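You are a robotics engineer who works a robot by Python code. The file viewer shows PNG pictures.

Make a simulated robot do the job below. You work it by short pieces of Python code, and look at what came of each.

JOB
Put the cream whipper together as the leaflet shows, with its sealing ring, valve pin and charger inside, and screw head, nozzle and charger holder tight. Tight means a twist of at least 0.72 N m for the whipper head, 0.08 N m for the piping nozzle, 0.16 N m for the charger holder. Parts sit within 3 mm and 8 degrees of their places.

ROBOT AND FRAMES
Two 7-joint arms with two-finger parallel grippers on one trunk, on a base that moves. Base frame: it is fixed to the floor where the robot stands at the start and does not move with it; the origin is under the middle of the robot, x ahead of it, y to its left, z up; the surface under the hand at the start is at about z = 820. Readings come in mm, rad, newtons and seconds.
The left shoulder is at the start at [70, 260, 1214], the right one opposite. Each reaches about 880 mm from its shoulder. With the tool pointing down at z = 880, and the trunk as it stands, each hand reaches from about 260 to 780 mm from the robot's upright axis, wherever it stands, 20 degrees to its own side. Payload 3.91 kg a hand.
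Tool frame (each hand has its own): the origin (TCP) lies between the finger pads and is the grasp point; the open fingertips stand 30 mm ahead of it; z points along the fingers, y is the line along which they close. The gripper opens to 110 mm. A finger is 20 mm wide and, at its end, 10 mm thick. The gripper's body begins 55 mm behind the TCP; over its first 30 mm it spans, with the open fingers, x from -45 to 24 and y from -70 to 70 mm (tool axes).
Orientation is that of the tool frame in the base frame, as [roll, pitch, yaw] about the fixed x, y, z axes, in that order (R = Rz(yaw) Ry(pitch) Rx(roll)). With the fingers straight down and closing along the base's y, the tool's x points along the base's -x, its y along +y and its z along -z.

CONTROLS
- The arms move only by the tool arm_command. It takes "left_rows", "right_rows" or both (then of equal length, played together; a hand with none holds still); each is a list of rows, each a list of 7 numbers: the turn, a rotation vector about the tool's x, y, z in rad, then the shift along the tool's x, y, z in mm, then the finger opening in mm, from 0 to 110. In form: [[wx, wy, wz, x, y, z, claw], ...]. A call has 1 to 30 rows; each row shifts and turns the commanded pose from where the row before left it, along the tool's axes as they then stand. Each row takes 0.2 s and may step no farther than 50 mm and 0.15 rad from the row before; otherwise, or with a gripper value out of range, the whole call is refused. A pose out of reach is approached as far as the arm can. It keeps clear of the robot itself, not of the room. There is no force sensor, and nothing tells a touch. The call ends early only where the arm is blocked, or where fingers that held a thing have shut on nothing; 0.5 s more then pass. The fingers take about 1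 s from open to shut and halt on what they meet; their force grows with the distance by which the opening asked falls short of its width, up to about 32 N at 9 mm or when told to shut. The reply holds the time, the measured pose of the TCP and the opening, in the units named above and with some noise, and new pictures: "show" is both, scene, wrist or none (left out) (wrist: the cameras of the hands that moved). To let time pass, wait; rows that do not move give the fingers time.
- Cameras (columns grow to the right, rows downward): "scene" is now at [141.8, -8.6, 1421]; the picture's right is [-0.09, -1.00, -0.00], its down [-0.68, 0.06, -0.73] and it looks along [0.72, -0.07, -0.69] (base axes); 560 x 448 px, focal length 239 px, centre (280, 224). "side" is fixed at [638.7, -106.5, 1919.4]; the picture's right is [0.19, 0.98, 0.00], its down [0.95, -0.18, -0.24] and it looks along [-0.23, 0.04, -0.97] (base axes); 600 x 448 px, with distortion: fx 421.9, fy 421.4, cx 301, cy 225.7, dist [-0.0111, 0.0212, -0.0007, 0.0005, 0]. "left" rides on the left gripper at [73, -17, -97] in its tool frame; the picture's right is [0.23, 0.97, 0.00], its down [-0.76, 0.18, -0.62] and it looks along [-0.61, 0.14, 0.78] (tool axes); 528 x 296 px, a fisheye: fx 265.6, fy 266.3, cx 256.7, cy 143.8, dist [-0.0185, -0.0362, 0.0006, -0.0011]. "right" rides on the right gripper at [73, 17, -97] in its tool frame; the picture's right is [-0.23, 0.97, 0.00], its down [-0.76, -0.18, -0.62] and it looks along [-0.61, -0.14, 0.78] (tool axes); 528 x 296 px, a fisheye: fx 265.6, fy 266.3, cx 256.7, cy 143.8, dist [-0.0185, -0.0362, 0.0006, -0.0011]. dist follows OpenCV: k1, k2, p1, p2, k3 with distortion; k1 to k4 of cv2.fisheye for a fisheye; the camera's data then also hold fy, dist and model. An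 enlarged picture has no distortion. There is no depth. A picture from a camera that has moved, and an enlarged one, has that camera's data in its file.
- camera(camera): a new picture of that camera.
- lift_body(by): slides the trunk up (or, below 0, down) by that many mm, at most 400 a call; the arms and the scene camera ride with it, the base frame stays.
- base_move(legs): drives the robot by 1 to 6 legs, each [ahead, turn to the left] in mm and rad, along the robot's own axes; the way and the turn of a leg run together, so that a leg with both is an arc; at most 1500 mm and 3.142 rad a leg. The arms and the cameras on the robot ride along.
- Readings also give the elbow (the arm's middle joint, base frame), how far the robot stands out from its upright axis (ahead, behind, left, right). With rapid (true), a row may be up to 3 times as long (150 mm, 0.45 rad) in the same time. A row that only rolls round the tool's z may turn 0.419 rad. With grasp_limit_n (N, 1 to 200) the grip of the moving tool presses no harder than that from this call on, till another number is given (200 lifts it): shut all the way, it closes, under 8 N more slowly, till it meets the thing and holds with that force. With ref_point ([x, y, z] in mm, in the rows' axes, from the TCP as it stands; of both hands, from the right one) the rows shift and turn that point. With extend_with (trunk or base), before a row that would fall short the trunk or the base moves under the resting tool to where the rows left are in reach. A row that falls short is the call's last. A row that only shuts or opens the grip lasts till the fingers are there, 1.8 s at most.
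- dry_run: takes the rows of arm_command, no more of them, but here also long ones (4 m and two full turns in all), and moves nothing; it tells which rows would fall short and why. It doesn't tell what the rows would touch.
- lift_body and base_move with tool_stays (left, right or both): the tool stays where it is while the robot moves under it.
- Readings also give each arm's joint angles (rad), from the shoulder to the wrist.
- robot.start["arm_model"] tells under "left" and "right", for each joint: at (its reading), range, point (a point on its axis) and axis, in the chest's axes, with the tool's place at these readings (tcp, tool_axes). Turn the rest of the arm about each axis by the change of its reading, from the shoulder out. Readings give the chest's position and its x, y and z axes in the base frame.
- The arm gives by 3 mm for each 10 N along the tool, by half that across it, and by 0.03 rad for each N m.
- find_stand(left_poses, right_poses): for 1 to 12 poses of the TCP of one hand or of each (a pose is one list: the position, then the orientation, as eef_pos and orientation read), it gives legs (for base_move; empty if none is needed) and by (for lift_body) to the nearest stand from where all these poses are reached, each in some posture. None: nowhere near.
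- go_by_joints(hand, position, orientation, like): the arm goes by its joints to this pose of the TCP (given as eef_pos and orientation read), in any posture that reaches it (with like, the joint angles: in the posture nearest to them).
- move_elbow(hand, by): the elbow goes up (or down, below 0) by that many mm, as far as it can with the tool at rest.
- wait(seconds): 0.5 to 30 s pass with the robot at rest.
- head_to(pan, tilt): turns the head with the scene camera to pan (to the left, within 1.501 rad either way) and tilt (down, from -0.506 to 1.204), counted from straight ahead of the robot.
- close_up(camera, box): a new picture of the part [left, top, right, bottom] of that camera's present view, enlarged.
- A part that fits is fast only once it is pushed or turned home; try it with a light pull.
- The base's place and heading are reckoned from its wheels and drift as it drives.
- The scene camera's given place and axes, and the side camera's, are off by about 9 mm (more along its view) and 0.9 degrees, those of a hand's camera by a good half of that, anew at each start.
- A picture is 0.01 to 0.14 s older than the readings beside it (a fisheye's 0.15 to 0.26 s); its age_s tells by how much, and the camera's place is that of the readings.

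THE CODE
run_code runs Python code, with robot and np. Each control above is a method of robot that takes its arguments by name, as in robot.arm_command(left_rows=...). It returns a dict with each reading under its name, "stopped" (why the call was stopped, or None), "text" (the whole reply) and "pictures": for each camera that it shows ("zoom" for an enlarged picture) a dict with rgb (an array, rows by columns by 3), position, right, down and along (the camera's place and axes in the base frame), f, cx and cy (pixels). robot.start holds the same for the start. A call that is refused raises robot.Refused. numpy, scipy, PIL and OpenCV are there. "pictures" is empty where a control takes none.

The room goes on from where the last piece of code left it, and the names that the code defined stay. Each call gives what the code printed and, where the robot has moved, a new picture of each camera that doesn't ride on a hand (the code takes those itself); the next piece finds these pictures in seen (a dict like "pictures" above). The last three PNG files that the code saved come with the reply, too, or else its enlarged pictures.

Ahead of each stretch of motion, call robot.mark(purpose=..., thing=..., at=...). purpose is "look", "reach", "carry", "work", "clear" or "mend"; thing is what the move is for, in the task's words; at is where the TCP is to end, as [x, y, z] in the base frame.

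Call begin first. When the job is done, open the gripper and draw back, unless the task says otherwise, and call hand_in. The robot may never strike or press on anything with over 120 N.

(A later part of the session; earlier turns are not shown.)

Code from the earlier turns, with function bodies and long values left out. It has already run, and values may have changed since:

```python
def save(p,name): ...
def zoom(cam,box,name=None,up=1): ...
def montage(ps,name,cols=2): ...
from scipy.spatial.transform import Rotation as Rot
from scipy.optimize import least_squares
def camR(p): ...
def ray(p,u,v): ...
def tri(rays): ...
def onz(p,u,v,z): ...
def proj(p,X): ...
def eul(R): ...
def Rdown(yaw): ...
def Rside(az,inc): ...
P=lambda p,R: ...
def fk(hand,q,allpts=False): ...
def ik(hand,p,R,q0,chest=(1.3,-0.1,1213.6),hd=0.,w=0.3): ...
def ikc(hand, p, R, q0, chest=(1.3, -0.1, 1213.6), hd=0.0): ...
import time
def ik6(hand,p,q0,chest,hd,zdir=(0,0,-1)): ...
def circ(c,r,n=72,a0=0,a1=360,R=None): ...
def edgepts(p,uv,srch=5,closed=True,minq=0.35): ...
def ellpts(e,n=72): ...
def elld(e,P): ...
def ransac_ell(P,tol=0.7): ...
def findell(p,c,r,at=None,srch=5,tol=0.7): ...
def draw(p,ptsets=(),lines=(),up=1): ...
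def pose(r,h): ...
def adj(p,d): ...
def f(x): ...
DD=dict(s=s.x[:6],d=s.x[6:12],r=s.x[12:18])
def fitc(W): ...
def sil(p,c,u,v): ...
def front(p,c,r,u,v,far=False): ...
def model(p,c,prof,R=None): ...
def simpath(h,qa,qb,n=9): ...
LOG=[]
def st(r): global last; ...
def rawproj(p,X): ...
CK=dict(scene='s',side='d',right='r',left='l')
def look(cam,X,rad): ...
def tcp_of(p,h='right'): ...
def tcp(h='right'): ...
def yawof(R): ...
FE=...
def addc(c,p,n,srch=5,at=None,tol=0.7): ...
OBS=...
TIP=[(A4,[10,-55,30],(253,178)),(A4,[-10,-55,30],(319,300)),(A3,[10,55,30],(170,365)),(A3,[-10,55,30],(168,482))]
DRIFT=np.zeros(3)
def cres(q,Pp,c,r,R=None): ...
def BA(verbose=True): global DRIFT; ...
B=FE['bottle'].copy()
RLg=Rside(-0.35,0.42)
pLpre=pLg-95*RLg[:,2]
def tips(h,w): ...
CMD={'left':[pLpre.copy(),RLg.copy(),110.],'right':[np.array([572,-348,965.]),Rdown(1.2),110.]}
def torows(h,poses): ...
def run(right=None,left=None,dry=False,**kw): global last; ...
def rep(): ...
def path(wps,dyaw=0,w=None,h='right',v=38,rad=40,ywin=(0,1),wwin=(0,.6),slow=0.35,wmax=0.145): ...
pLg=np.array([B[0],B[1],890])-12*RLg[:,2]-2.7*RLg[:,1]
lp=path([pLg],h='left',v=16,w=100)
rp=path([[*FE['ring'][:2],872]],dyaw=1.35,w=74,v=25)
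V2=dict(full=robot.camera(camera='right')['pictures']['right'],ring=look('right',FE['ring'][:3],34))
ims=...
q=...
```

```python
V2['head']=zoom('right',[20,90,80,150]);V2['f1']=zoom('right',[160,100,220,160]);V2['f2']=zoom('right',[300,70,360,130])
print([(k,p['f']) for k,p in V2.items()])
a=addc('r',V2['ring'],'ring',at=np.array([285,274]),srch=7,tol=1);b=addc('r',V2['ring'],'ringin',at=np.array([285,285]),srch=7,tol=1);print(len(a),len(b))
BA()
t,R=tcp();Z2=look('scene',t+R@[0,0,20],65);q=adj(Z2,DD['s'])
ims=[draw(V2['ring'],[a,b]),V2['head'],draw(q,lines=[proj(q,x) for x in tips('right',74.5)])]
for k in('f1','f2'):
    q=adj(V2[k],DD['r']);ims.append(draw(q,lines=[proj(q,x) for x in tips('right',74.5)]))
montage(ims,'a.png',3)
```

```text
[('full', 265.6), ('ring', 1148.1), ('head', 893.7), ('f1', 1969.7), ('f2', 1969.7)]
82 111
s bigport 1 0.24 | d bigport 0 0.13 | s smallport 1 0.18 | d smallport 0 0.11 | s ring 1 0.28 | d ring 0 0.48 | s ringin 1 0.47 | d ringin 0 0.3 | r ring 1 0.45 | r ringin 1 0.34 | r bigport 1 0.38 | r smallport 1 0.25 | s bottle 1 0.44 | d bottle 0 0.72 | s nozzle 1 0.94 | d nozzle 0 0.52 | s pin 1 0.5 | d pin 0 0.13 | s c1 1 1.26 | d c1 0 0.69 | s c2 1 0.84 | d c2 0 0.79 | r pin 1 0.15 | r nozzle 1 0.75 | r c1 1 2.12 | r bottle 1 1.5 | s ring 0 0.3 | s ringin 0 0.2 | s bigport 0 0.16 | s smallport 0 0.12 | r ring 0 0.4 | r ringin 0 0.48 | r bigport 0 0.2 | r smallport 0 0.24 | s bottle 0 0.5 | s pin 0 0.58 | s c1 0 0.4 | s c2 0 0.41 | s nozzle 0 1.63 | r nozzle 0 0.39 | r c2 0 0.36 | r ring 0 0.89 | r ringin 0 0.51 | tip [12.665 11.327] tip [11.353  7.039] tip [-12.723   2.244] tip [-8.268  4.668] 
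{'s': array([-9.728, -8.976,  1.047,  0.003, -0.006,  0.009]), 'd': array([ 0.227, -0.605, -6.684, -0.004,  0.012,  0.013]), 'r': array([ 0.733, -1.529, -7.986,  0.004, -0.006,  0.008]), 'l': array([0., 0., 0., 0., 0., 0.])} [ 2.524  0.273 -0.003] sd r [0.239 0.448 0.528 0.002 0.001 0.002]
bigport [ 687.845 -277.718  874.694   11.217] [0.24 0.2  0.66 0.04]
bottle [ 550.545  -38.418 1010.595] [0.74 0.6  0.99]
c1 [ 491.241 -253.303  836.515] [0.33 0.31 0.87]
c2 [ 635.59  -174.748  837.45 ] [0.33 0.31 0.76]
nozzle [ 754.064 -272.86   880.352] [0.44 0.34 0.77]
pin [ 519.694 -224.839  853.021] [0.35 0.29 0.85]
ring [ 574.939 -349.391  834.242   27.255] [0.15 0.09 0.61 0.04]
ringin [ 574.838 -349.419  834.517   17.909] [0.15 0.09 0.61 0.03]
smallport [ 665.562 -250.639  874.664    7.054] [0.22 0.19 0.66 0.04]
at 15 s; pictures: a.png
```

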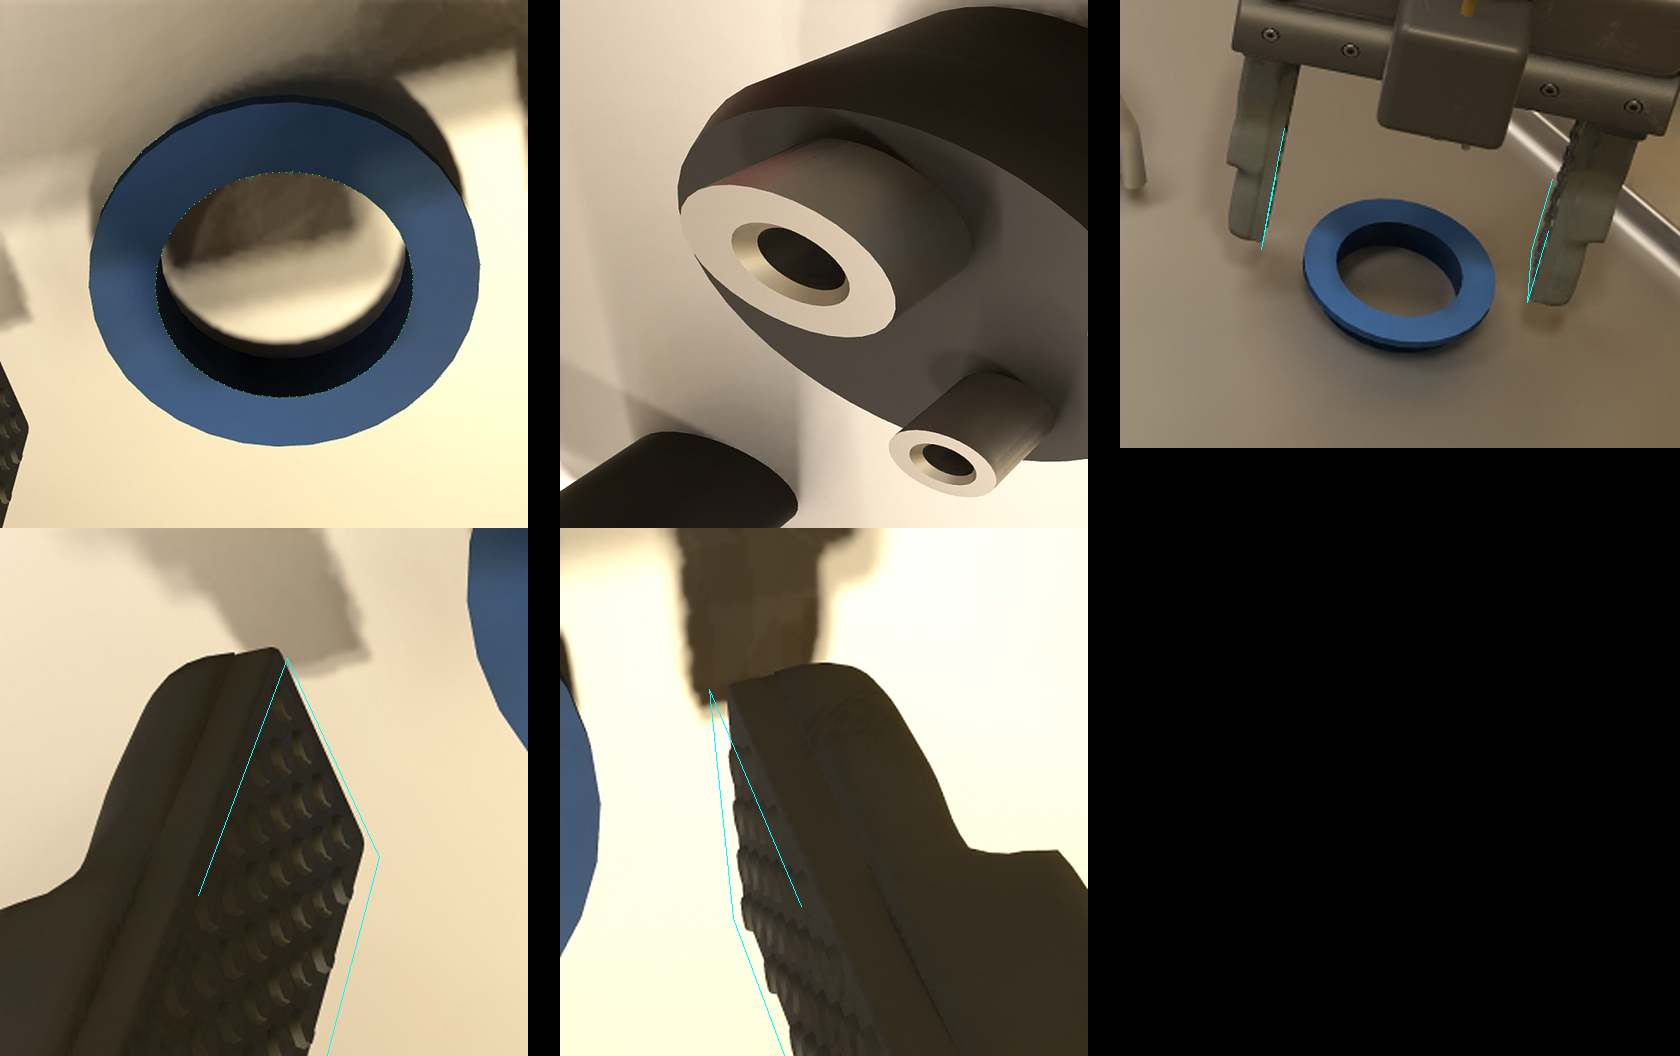

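```python
a=addc('r',V2['head'],'bigport',at=np.array([228,261]),srch=8,tol=1);b=addc('r',V2['head'],'smallport',at=np.array([383,463]),srch=6,tol=1);print(len(a),len(b))
TIP+=[(V2['f1'],[10,-37.25,30],(279,118)),(V2['f1'],[-10,-37.25,30],(365,315)),(V2['f2'],[10,37.25,30],(166,157))]
vkey=lambda p:tuple(np.round(p['position'],1))
VP={};PAD=np.zeros(3)
def pert(q,p,e):
    t,_=tcp_of(p);Rd=Rot.from_rotvec(e[3:]).as_matrix();q=dict(q);q['position']=t+Rd@(q['position']-t)+e[:3]
    for k in('right','down','along'): q[k]=Rd@q[k]
    return q
def BA(verbose=True,sp=0.7,sr=0.002):
    global DRIFT,PAD
    ns=sorted({o[2] for o in OBS});ix=np.cumsum([24]+[len(FE[n]) for n in ns]);vs=list(dict.fromkeys(vkey(o[1]) for o in OBS if o[0]=='r'))
    def f(x,rep=False):
        d=dict(s=x[:6],d=x[6:12],r=x[12:18]);X={n:x[ix[i]:ix[i+1]] for i,n in enumerate(ns)};res=[];Rd=Rot.from_euler('z',x[20]).as_matrix();E=dict(zip(vs,x[ix[-1]:].reshape(-1,6)))
        for c,p,n,uv,old in OBS:
            q=adj(p,d[c])
            if c=='r': q=pert(q,p,E[vkey(p)])
            if old:
                q['position']=Rd@q['position']+[x[18],x[19],0]
                for k in('right','down','along'): q[k]=Rd@q[k]
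            if len(X[n])==3: e=proj(q,X[n])[0]-uv;res.append(e/1.2)
            else: e=cres(q,uv,X[n][:3],X[n][3]);res.append(e/0.5*np.sqrt(6/120)*(0.5 if old else 1))
            if rep and np.sqrt(np.mean(e**2))>.6: print(c,n,int(old),round(float(np.sqrt(np.mean(e**2))),2),end=' | ')
        for p,Xt,uv in TIP:
            t,R=tcp_of(p);res.append((proj(adj(p,d['r']),t+R@(Xt+np.sign(Xt)*x[21:24]))[0]-uv)/2)
            if rep: print('tip',(res[-1]*2).round(1),end=' ')
        for c,s in(('s',1),('d',1),('r',.55)): res.append(d[c]/(s*np.array([5,5,8,.009,.009,.009])))
        for i,k in enumerate(vs): res.append(E[k]/np.array([sp]*3+[sr]*3)/(2.5 if i==0 else 1))
        res.append(x[18:21]/[3,3,.005]);res.append(x[21:24]/[.3,.7,.3]);return np.concatenate(res)
    x0=np.concatenate([DD['s'],DD['d'],DD['r'],DRIFT,PAD]+[FE[n] for n in ns]+[VP.get(k,np.zeros(6)) for k in vs])
    s=least_squares(f,x0,x_scale='jac',max_nfev=6);x=s.x;sd=np.sqrt(np.diag(np.linalg.pinv(s.jac.T@s.jac)))
    DD.update(s=x[:6],d=x[6:12],r=x[12:18]);DRIFT=x[18:21];PAD=x[21:24];VP.update(zip(vs,x[ix[-1]:].reshape(-1,6)))
    for i,n in enumerate(ns): FE[n]=x[ix[i]:ix[i+1]]
    if verbose:
        f(x,True);print('cost',s.cost);print(DD,DRIFT,'pad',PAD,'sd r',sd[12:18])
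        for k in vs: print('view',VP[k][:3].round(2),(VP[k][3:]*1e3).round(1))
        for i,n in enumerate(ns): print(n,FE[n],sd[ix[i]:ix[i+1]].round(2))
t0=time.time();BA();print(time.time()-t0)
def local(p,X):
    """world point -> the frame of the arm's readings at this view"""
    e=VP[vkey(p)];t,_=tcp_of(p);return t+Rot.from_rotvec(-e[3:]).apply(np.array(X)[:3]-e[:3]-t)
print(local(V2['ring'],FE['ring']),local(V2['ring'],FE['ringin']))
q=adj(V2['ring'],DD['r']);c=local(V2['ring'],FE['ringin']);print('ring bottom',front(q,c,17.9,285,358,far=True))
```

```text
103 114
d bottle 0 0.78 | s c1 1 0.94 | r c1 1 1.86 | r bottle 1 1.05 | s nozzle 0 1.33 | r ring 0 0.93 | tip [3.2 2.4] tip [ 0.2 -2.2] tip [-1.9  0.4] tip [-0.1  1.7] tip [-2.5  0. ] tip [0.7 1.1] tip [ 0.6 -1.6] cost 45.626186710970764
{'s': array([-3.407, -4.669,  3.369,  0.003, -0.015, -0.002]), 'd': array([ 1.802, -5.082,  1.903, -0.005,  0.006, -0.003]), 'r': array([-0.249, -1.315, -5.482,  0.003,  0.002, -0.003]), 'l': array([0., 0., 0., 0., 0., 0.])} [-0.021 -0.672 -0.   ] pad [-0.281  0.34   0.02 ] sd r [0.366 0.379 0.94  0.002 0.002 0.001]
view [ 0.74  0.3  -1.21] [-0.1  0.8 -2.2]
view [-1.24  0.02 -0.49] [-0.4  0.5  4.3]
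view [ 1.11 -0.13  0.62] [-0.   0.1 -4.5]
bigport [ 685.712 -274.824  873.737   11.158] [0.69 0.79 1.06 0.05]
bottle [ 545.18   -38.881 1008.524] [0.95 1.39 1.22]
c1 [ 489.873 -253.76   835.616] [0.68 0.78 1.23]
c2 [ 632.03  -173.288  836.557] [0.73 1.02 1.18]
nozzle [ 751.449 -268.893  879.456] [0.92 0.89 1.15]
pin [ 517.71  -224.982  851.986] [0.67 0.83 1.2 ]
ring [ 574.774 -348.061  833.314   27.156] [0.5  0.61 1.09 0.1 ]
ringin [ 574.684 -348.104  833.533   17.858] [0.5  0.61 1.09 0.07]
smallport [ 663.1   -248.27   873.647    7.005] [0.65 0.82 1.06 0.04]
2.5707929134368896
[ 573.673 -347.934  832.692] [ 573.583 -347.979  832.911]
ring bottom 822.2
at 15 s; pictures: none, as the robot has not moved
```

```python
def aim(X,h='right'):
    """commanded position that brings the measured TCP to X"""
    return np.array(X,float)-(tcp(h)[0]-CMD[h][0])
def grip(w,h='right',n=1): return [(CMD[h][0],CMD[h][1],float(w))]*n
ringT=np.array([573.6,-347.95,832.8])
rp=path([aim(ringT+[0,0,25])],v=8,w=66)
lp=grip(90,'left')+grip(84,'left')+grip(79,'left')+grip(0,'left',2)
r=run(rp,lp)
V3=look('right',ringT,34)
r=run(grip(0),grasp_limit_n=12)
V4=look('right',ringT,34)
def meas(p,c,r,cam='r',srch=10,at=None,tol=1,fixz=False,ret=False):
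    q=adj(p,DD[cam]);c=np.array(c,float);Pp=findell(q,c,r,srch=srch,at=at,tol=tol)
    if fixz: s=least_squares(lambda x:cres(q,Pp,np.r_[x[:2],c[2]],x[2]),np.r_[c[:2],r])
    else: s=least_squares(lambda x:cres(q,Pp,x,r),c)
    print('   fit',s.x.round(2),'n',len(Pp),'rms',np.sqrt(np.mean(s.fun**2)).round(2));return (s.x,Pp) if ret else s.x
def intool(p,X): t,R=tcp_of(p);return R.T@(X-t)
for p in(V3,V4): print(intool(p,meas(p,ringT,17.86,srch=14)))
montage([V3,V4,look('scene',ringT,60),look('scene',B-[0,0,80],120)],'a.png')
```

```text
t 16.4 rows 5 stopped None chest z 1213.8
  right [ 573.56 -347.19  858.21] yaw 2.5535 err [-0.64  0.11  0.53] rot err mrad [-2.4  2.7  3.5] w 66.1 q [ 1.726  1.037 -2.164  1.695 -1.108  0.023 -0.096]
  left [538.37 -35.65 893.51] yaw 5.9309 err [ 1.25 -1.2  -1.38] rot err mrad [ 0.2 -3.1 -2.2] w 79.0 q 
t 18.2 rows 1 stopped None chest z 1213.8
  right [ 573.53 -346.55  857.9 ] yaw 2.5549 err [-0.68  0.76  0.23] rot err mrad [-3.2  5.4  4.9] w 53.1 q [ 1.723  1.037 -2.162  1.693 -1.108  0.024 -0.096]
  left [538.37 -35.74 893.51] yaw 5.931 err [ 1.25 -1.29 -1.38] rot err mrad [ 0.2 -3.1 -2.2] w 79.0 q 
   fit [ 573.95 -347.26  833.64] n 119 rms 0.24
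[ 0.379 -0.242 24.566]
   fit [ 574.34 -347.31  834.  ] n 118 rms 0.21
[ 1.166  0.046 23.903]
at 18 s; pictures: scene, side, a.png
```

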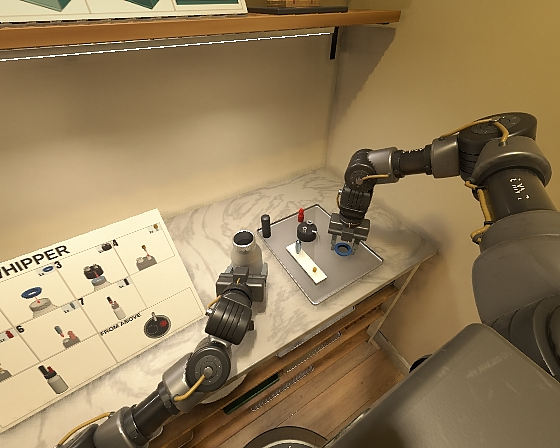

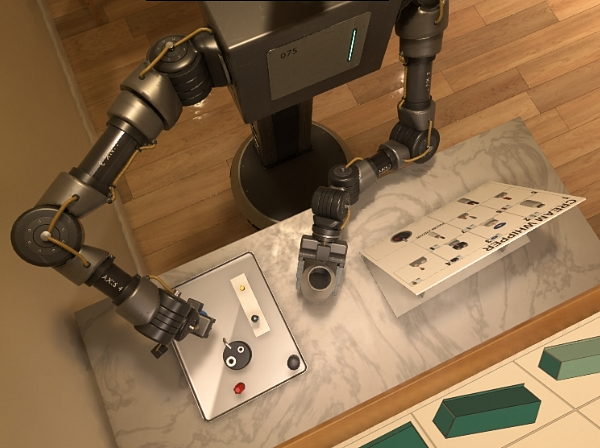

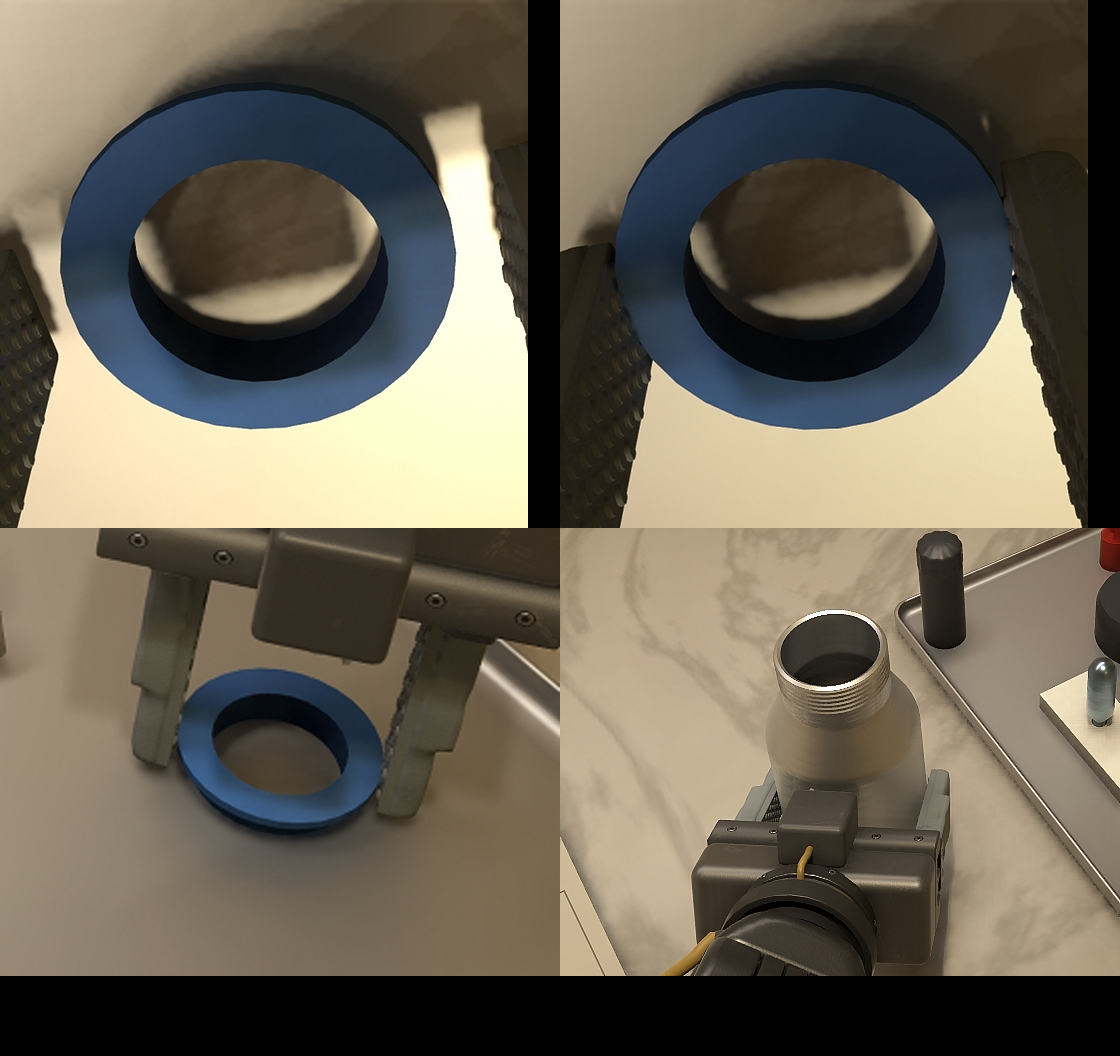

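```python
B=np.array([545.5,-39,1008.5])
robot.mark(purpose='carry',thing='sealing ring',at=[545.5,-39,1037])
rp=path([[574,-347,935],[553,-140,1095],[B[0],B[1],1088]],dyaw=0.55,v=45,rad=70)
run(rp,dry=True)
r=run(rp)
V5=look('right',B,40);t,R=tcp();V5r=look('right',t+R@[0,0,24],34);S5=look('scene',B+[0,0,25],60)
print(intool(V5r,meas(V5r,t+R@[1.1,0,23.9],17.86,srch=14)))
q=adj(V5,DD['r']);q2=adj(S5,DD['s'])
montage([draw(q,lines=model(q,B,[(24.3,B[2]),(26.5,B[2])])),V5r,draw(q2,lines=model(q2,B,[(24.3,B[2])])+[proj(q2,circ(t+R@[1.1,0,23.9],17.86))])],'a.png',3)
```

```text
every row is in reach
t 20.9 rows 11 stopped None chest z 1213.9
  right [ 544.73  -38.9  1085.64] yaw 3.1027 err [-0.77  0.1  -2.36] rot err mrad [0.8 1.7 2.7] w 53.1 q [ 2.164  0.358 -2.047  1.799 -1.203  0.482  0.115]
  left [538.42 -35.98 893.5 ] yaw 5.9297 err [ 1.3  -1.53 -1.39] rot err mrad [-0.  -3.9 -3.4] w 79.0 q 
   fit [ 545.85  -38.94 1061.71] n 117 rms 0.29
[ 1.159  0.019 23.921]
at 21 s; pictures: scene, side, a.png
```

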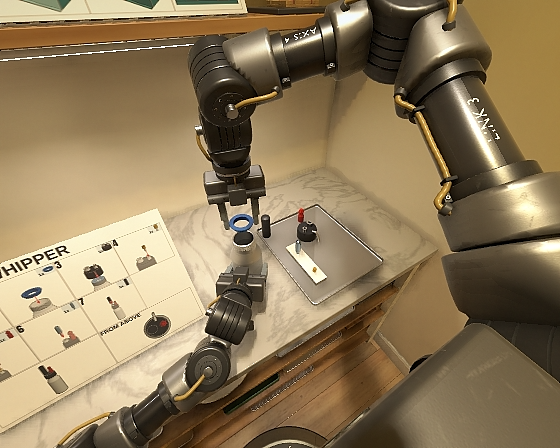

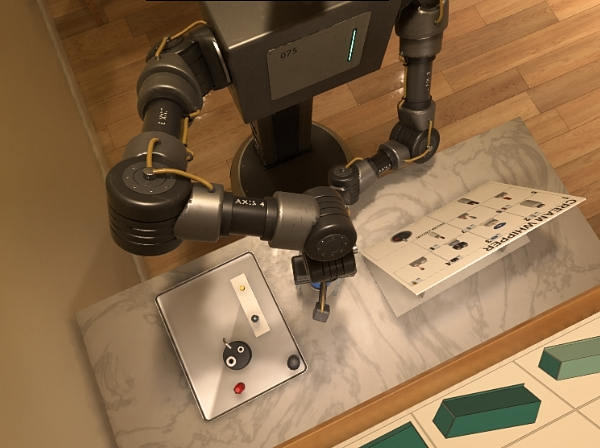

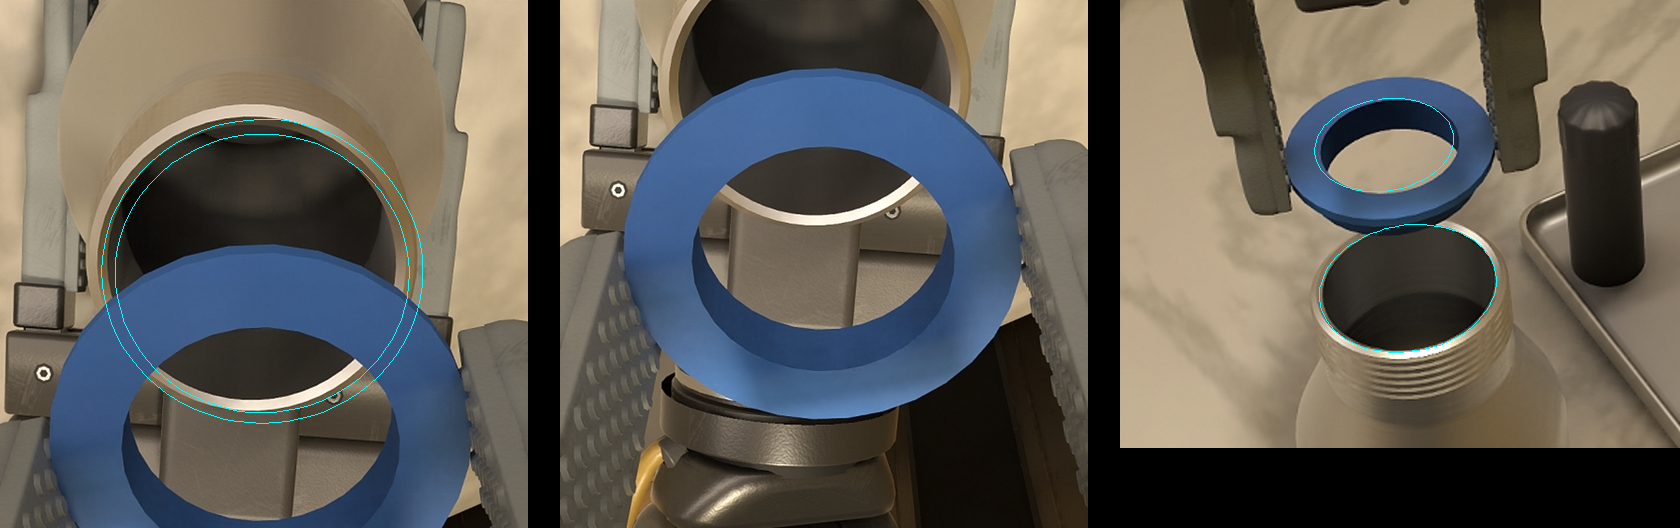

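```python
def anchor(ps,X,r,at=None,srch=7):
    """shift the scene camera so that the circle of known place X (arm's frame) fits"""
    q=adj(ps,DD['s']);Pp=findell(q,X,r,srch=srch,at=at);d=X-q['position'];d/=np.linalg.norm(d)
    def f(x):
        q2=dict(q);q2['position']=q['position']+x;return np.r_[cres(q2,Pp,X,r),(x@d)*10]
    s=least_squares(f,np.zeros(3));print('   anchor',s.x,len(Pp),np.sqrt(np.mean(s.fun**2)).round(2));return s.x
def sadj(ps):
    q=adj(ps,DD['s']);q['position']=q['position']+SH;return q
def fit2(views,c,r,fixr=False):
    f=lambda x:np.concatenate([cres(q,Pp,x[:3],r if fixr else x[3]) for q,Pp in views])
    s=least_squares(f,np.r_[c,r]);print('   fit2',s.x.round(2),[len(v[1]) for v in views],np.sqrt(np.mean(s.fun**2)).round(2));return s.x
ringin_t=np.array([1.16,0.02,23.92]);t,R=tcp()
SH=anchor(S5,t+R@ringin_t,17.86)
q=adj(V5,DD['r']);q2=sadj(S5)
a=findell(q,B,24.3,at=np.array([251,259]),srch=5,tol=1);b=findell(q2,B,24.3,at=np.array([290,288]),srch=4)
x=fit2([(q,a),(q2,b)],B,24.3)
a2=findell(q,x[:3],26.3,srch=4,tol=1);print(fitc(np.array([onz(q,u,v,x[2]) for u,v in a2])))
rc=t+R@ringin_t
montage([draw(q,[a,a2],up=2),draw(q2,[b],lines=model(q2,rc,[(23.3,rc[2]-10.3),(27.15,rc[2]-2.3)]),up=2)],'a.png')
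```

```text
anchor [0.543 1.316 0.507] 118 0.21
   fit2 [ 547.98  -37.97 1007.21   24.24] [58, 94] 1.25
(array([547.866, -37.673]), np.float64(26.464153872827413))
at 21 s; pictures: none, as the robot has not moved
```

View /workdir/runs/start0/a.png

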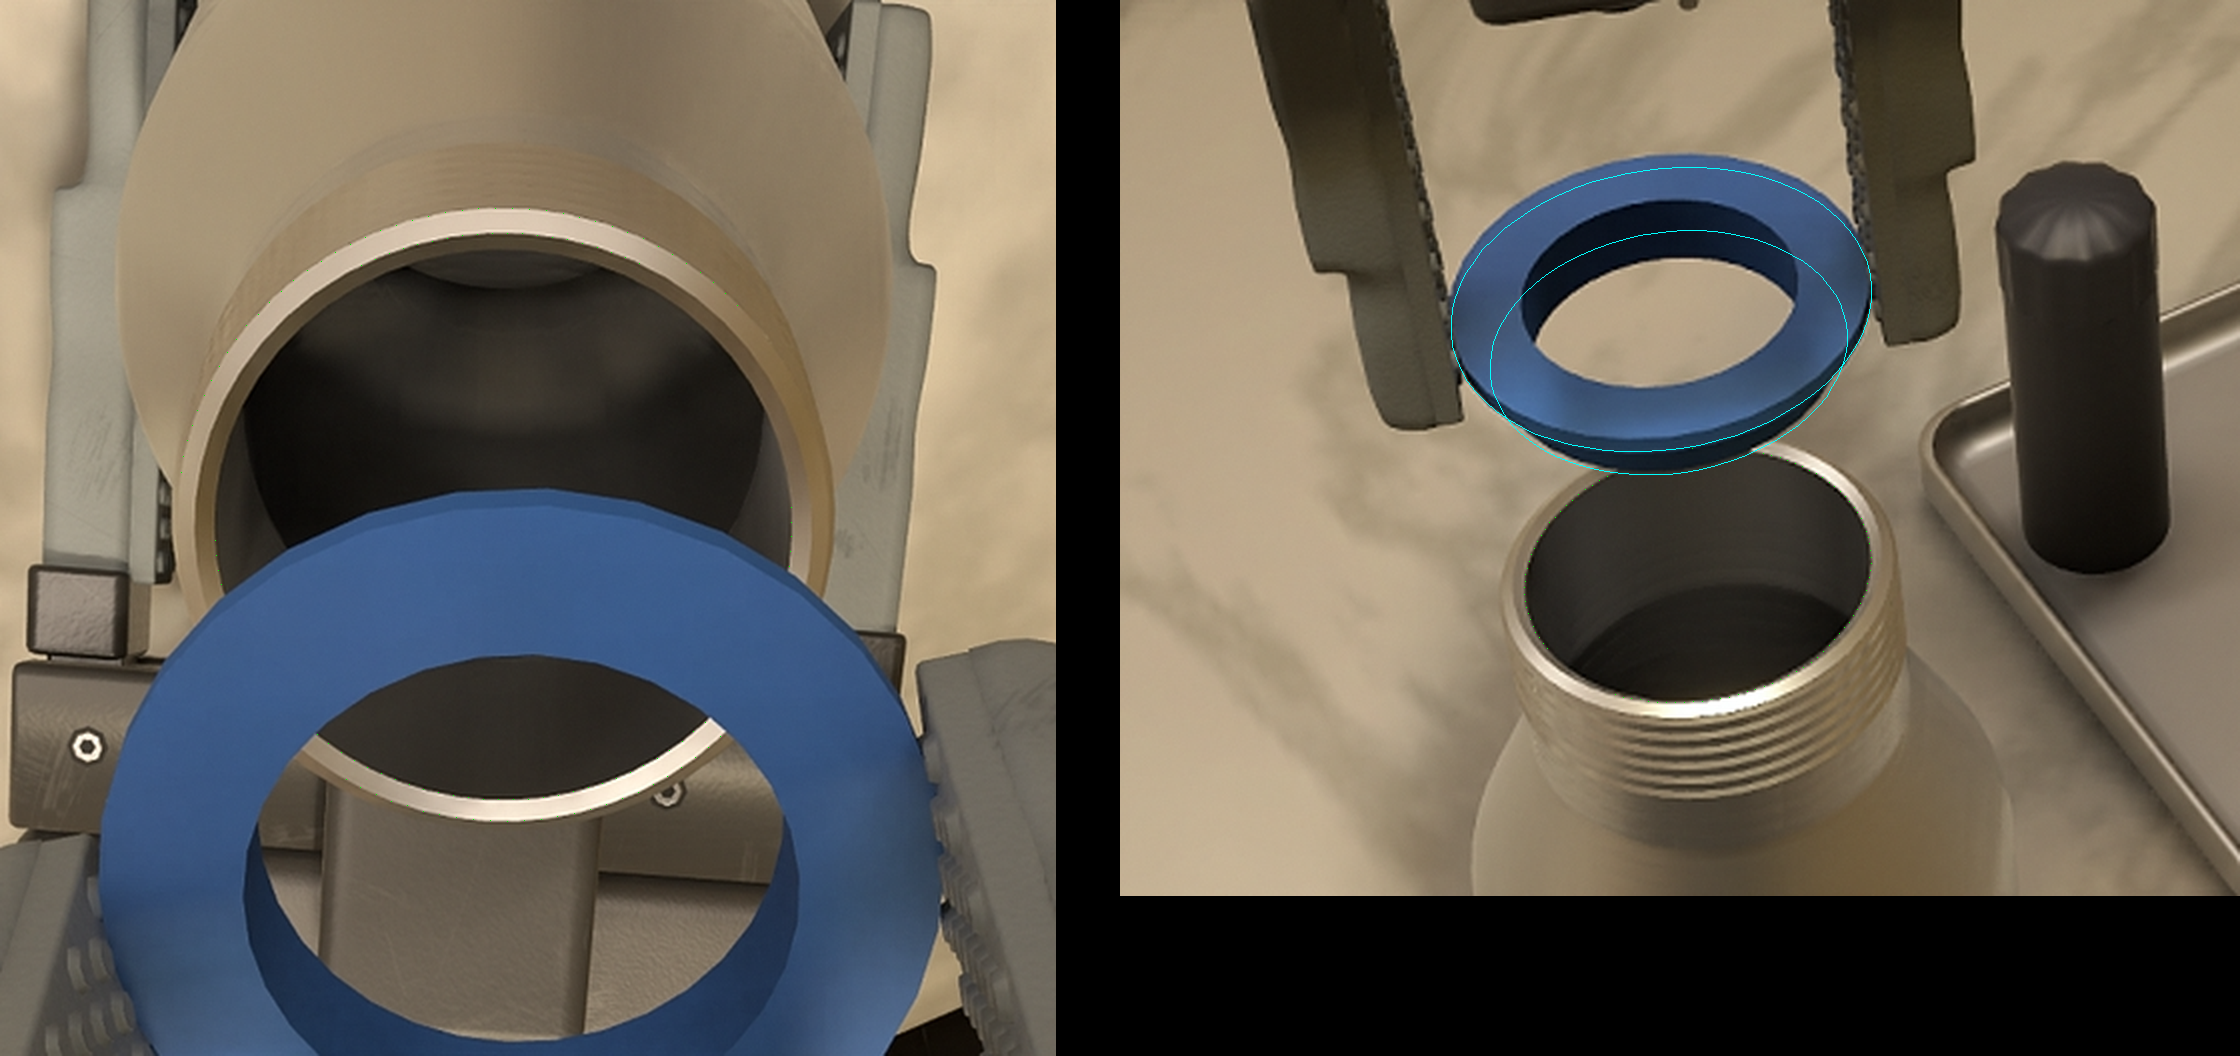

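```python
B=np.array([547.95,-37.95,1007.2])
def put(pt,X):
    """commanded TCP position that brings the tool-frame point pt to X"""
    t,R=tcp();return aim(np.array(X)-R@pt)
r=run(path([put(ringin_t,B+[0,0,14.6])],v=16))
t,R=tcp();V6=look('right',t+R@[0,0,28],36);S6=look('scene',B+[0,0,5],55)
SH=anchor(S6,t+R@ringin_t,17.86)
q=adj(V6,DD['r']);q2=sadj(S6)
montage([draw(q,lines=model(q,B,[(24.24,B[2]),(26.46,B[2]),(40.2,951)]),up=2),draw(q2,lines=model(q2,B,[(24.24,B[2]),(26.46,B[2])]),up=2)],'b.png')
```

```text
t 22.1 rows 4 stopped None chest z 1213.9
  right [ 546.09  -38.34 1048.61] yaw 3.1014 err [-1.52 -0.34  0.52] rot err mrad [-0.7  0.3  1.4] w 53.1 q [ 2.087  0.36  -2.063  1.806 -1.171  0.4    0.127]
  left [538.43 -35.93 893.5 ] yaw 5.9302 err [ 1.31 -1.48 -1.39] rot err mrad [-0.1 -3.9 -3. ] w 79.0 q 
   anchor [0.342 0.843 0.357] 120 0.38
at 22 s; pictures: scene, side
```

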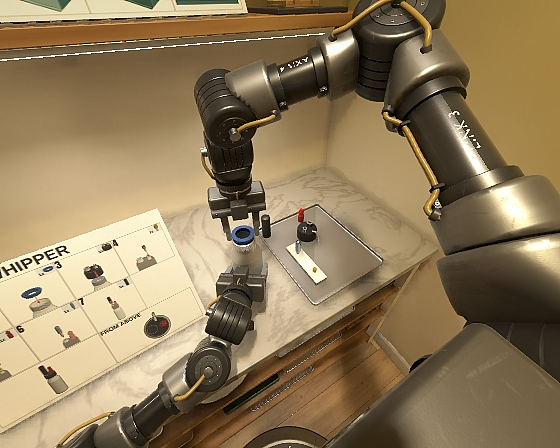

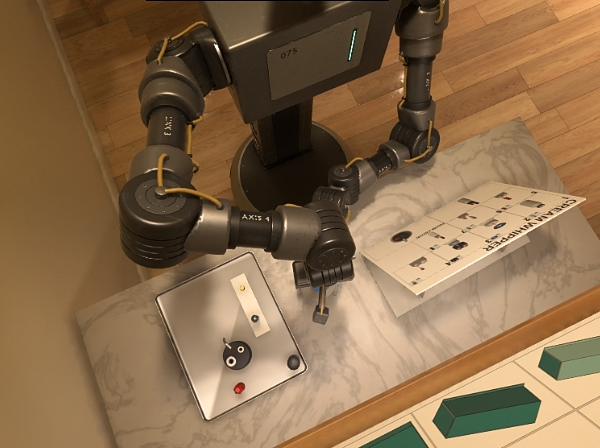

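View /workdir/runs/start0/b.png

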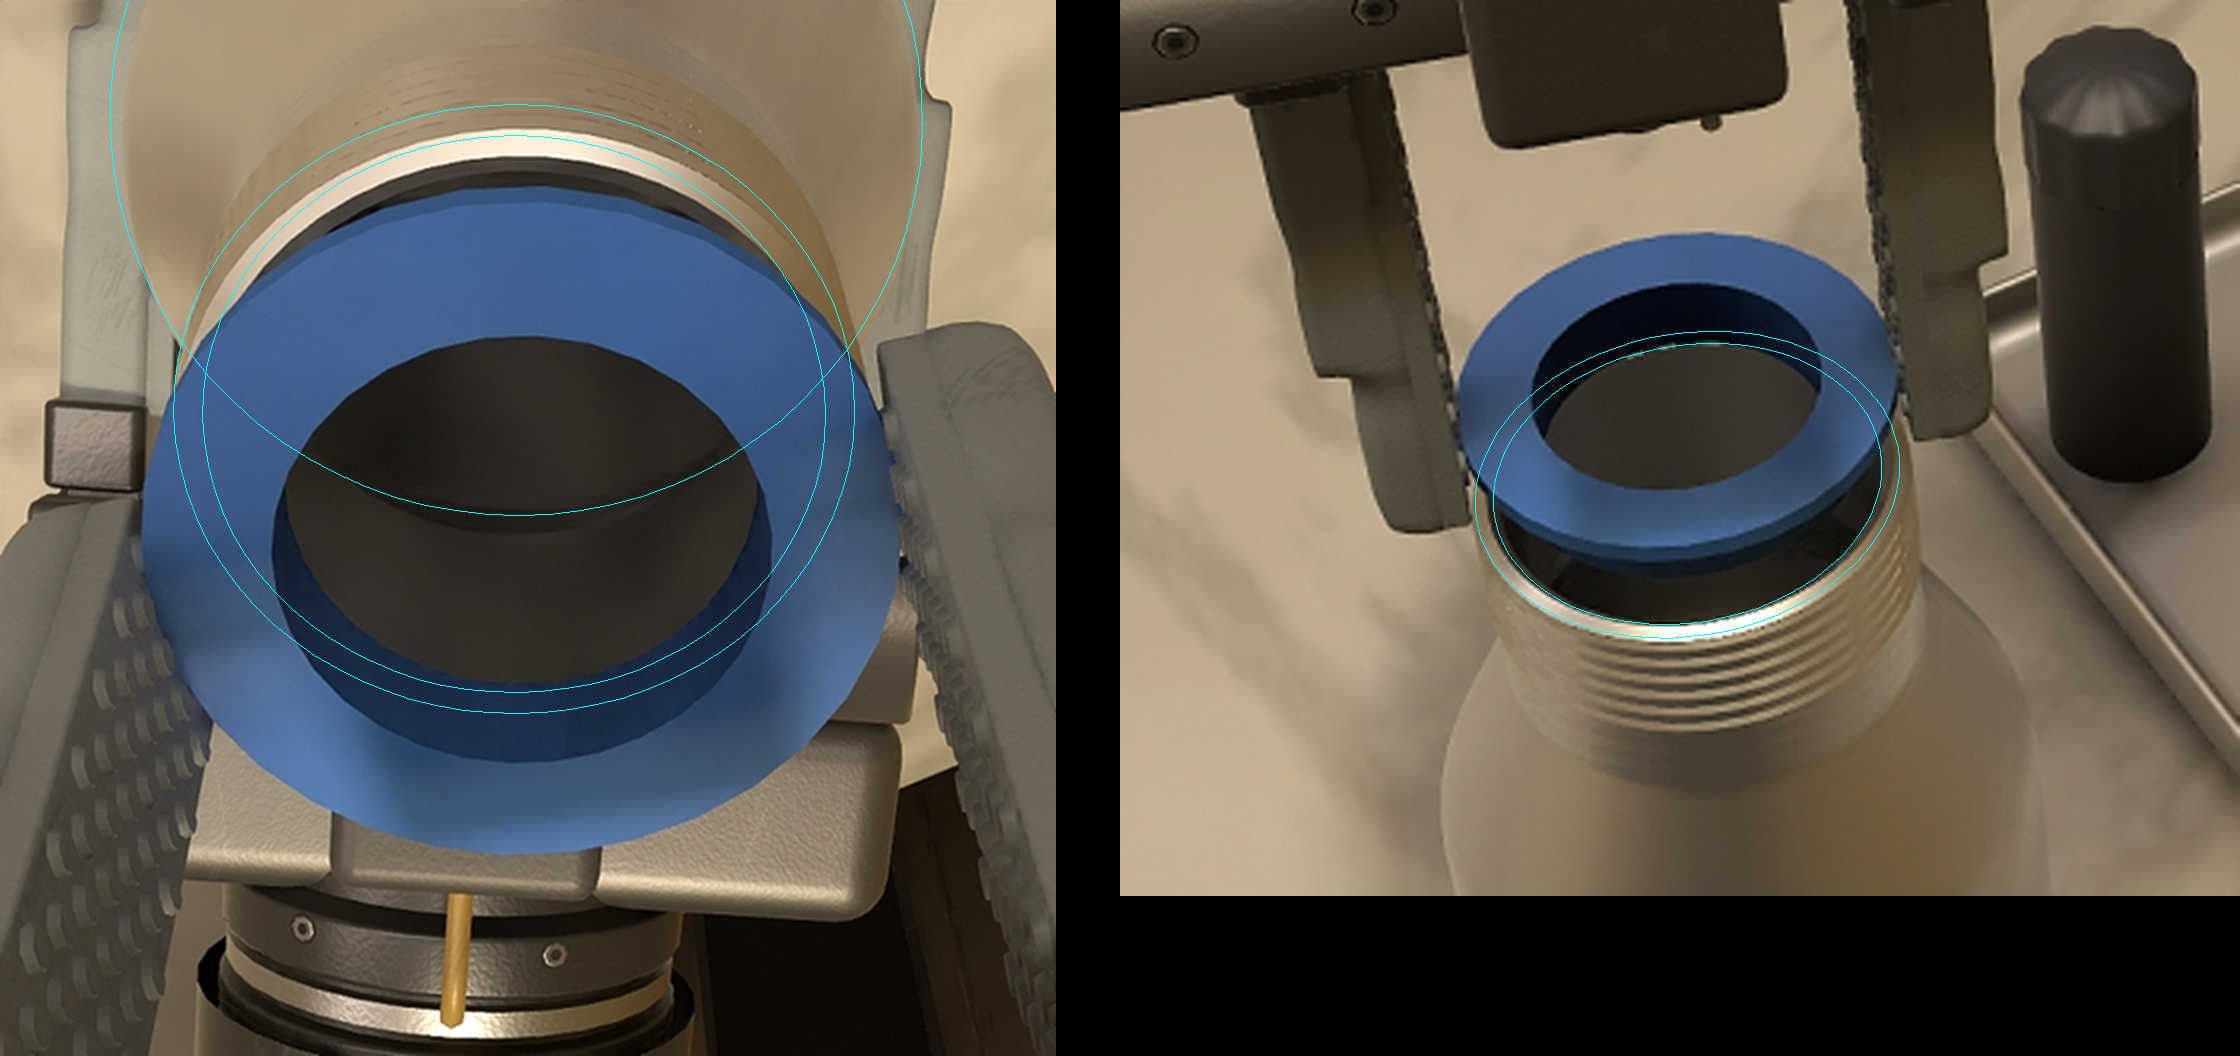

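```python
def arcpts(q,c,r,a0,a1,sh=(0,0),srch=4,n=40): return edgepts(q,proj(q,circ(c,r,n,a0,a1))+sh,srch,closed=False)
a=arcpts(q,B,24.24,-25,45,(2,11));a2=arcpts(q,B,26.46,-20,40,(2,12));b=arcpts(q2,B,24.24,110,240,srch=3)
def fitm(vs,c):
    s=least_squares(lambda x:np.concatenate([cres(q,Pp,x+[0,0,dz],r) for q,Pp,r,dz in vs]),np.array(c,float),loss='soft_l1',f_scale=.5);print('   fitm',s.x.round(2),np.sqrt(np.mean(s.fun**2)).round(2));return s.x
Bl=fitm([(q,a,24.24,0),(q,a2,26.46,0),(q2,b,24.24,0)],B);print(t+R@ringin_t)
montage([draw(q,[a,a2],lines=model(q,Bl,[(40.2,951)])),draw(q2,[b])],'a.png')
```

```text
fitm [ 546.63  -37.99 1008.2 ] 1.27
[ 547.237  -38.427 1024.689]
at 22 s; pictures: a.png
```

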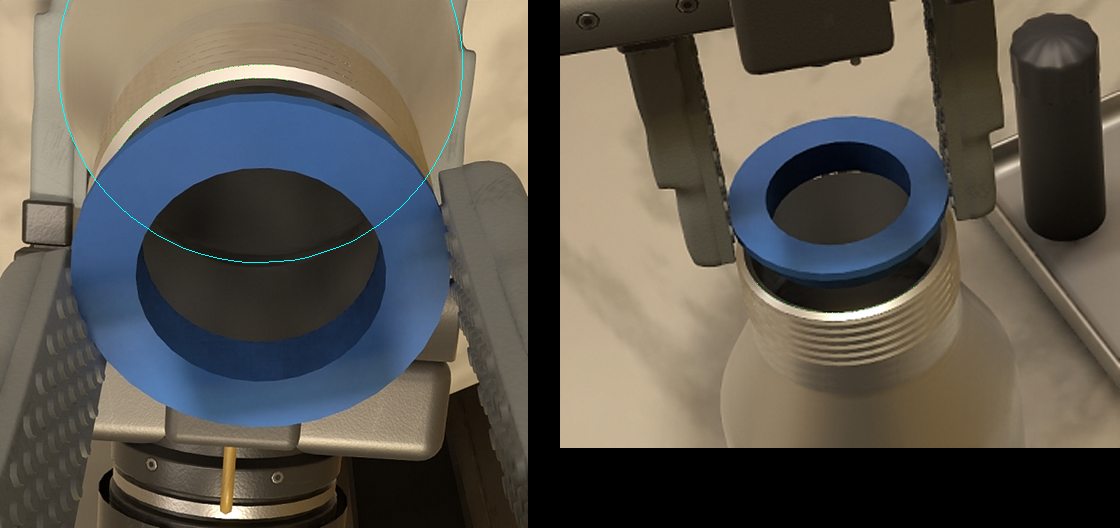

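```python
r=run(path([CMD['right'][0]+[-0.5,0.3,-11.3]],v=6))
t,R=tcp();V7=look('right',t+R@[0,0,28],36);S7=look('scene',B+[0,0,5],55)
print(intool(V7,meas(V7,t+R@ringin_t,17.86,srch=10)))
montage([V7,S7],'a.png')
```

```text
t 24.0 rows 4 stopped None chest z 1213.8
  right [ 544.99  -38.34 1039.84] yaw 3.1051 err [-2.11 -0.63  3.05] rot err mrad [1.1 1.6 5.1] w 53.2 q [ 2.07   0.36  -2.063  1.812 -1.164  0.382  0.129]
  left [538.44 -35.93 893.45] yaw 5.9302 err [ 1.32 -1.48 -1.44] rot err mrad [-0.  -3.4 -3. ] w 79.0 q 
   fit [ 541.46  -37.1  1008.7 ] n 120 rms 5.04
[-3.519 -1.077 31.144]
at 24 s; pictures: scene, side, a.png
```

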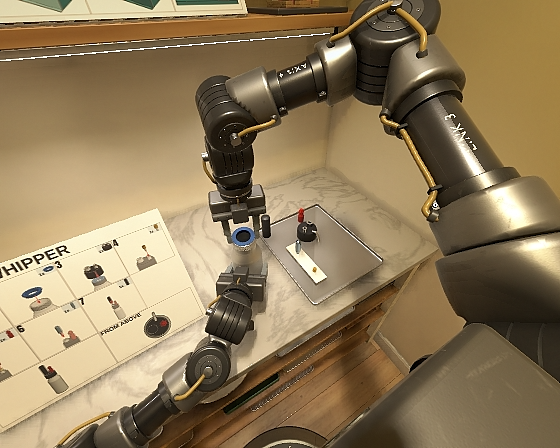

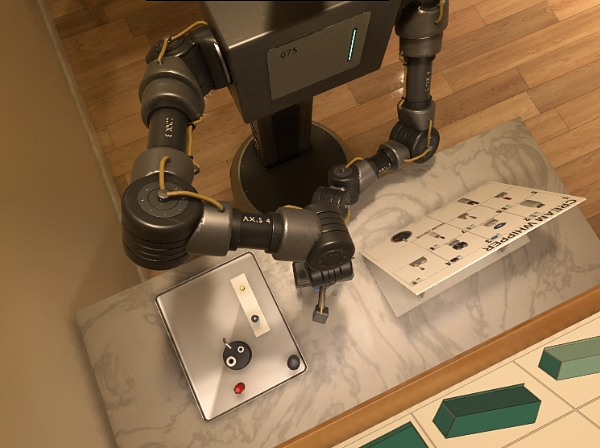

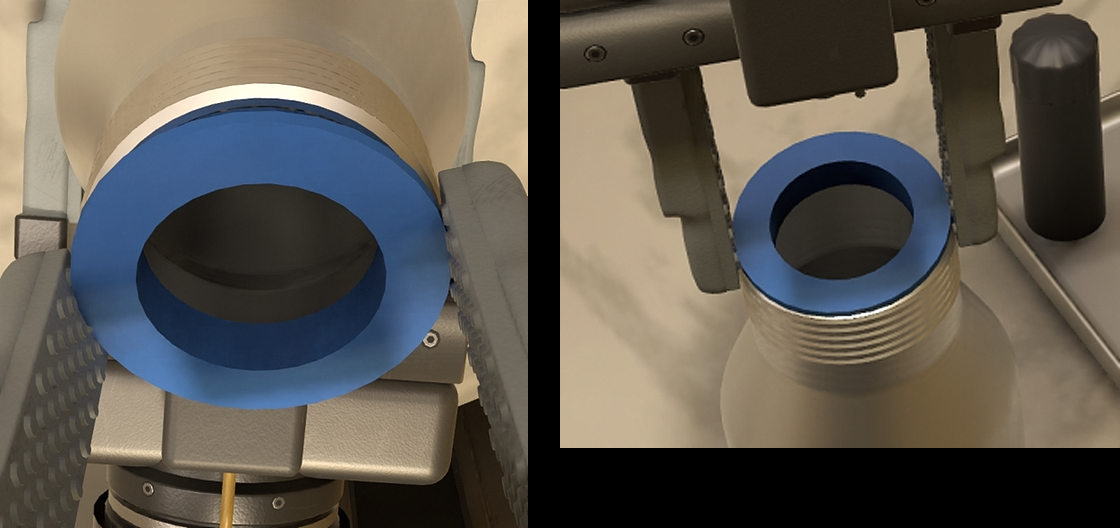

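```python
q=adj(V7,DD['r'])
a=findell(q,t+R@ringin_t,17.86,srch=16,tol=1,at=np.array([261,277]));ao=findell(q,t+R@ringin_t,27.15,srch=22,tol=1,at=np.array([261,266]))
def rp_(x): return Rot.from_rotvec([x[3],x[4],0]).as_matrix()
s=least_squares(lambda x:cres(q,a,x[:3],17.86,rp_(x)),np.r_[t+R@ringin_t,0,-.1]);print(s.x,np.degrees(s.x[3:]),np.sqrt(np.mean(s.fun**2)),intool(V7,s.x[:3]));xr=s.x
q2=adj(S7,DD['s']);b=findell(q2,xr[:3],17.86,at=np.array([282,220]),srch=9)
def f(x):
    qq=dict(q2);qq['position']=q2['position']+x;return np.r_[cres(qq,b,xr[:3],17.86,rp_(xr)),10*x@q2['along']]
s=least_squares(f,np.zeros(3));SH=s.x;print(SH,np.sqrt(np.mean(s.fun**2)));q2=sadj(S7)
a1=arcpts(q,Bl,24.24,-20,40,srch=6);a2=arcpts(q,Bl,26.46,-20,40,srch=6);b=arcpts(q2,Bl,26.46,140,210,srch=3)
Bl2=fitm([(q,a1,24.24,0),(q,a2,26.46,0),(q2,b,26.46,0)],Bl)
V7b=look('right',Bl+[24,0,2],14);qb=adj(V7b,DD['r']);Rr_=rp_(xr)
LZ=look('left',Bl,50)
montage([draw(q,[a,a1,a2]),draw(q2,[b]),V7b,draw(qb,lines=[proj(qb,circ(xr[:3]-Rr_[:,2]*10,23.3,R=Rr_))]),LZ,look('scene',Bl,35)],'a.png',3)
```

```text
[ 545.673  -38.27  1015.879   -0.03    -0.17 ] [-1.733 -9.728] 0.18234471993080353 [ 0.72  -0.067 23.957]
[0.152 0.627 0.032] 0.36189307022312406
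   fitm [ 546.39  -38.16 1008.78] 1.33
at 24 s; pictures: a.png
```

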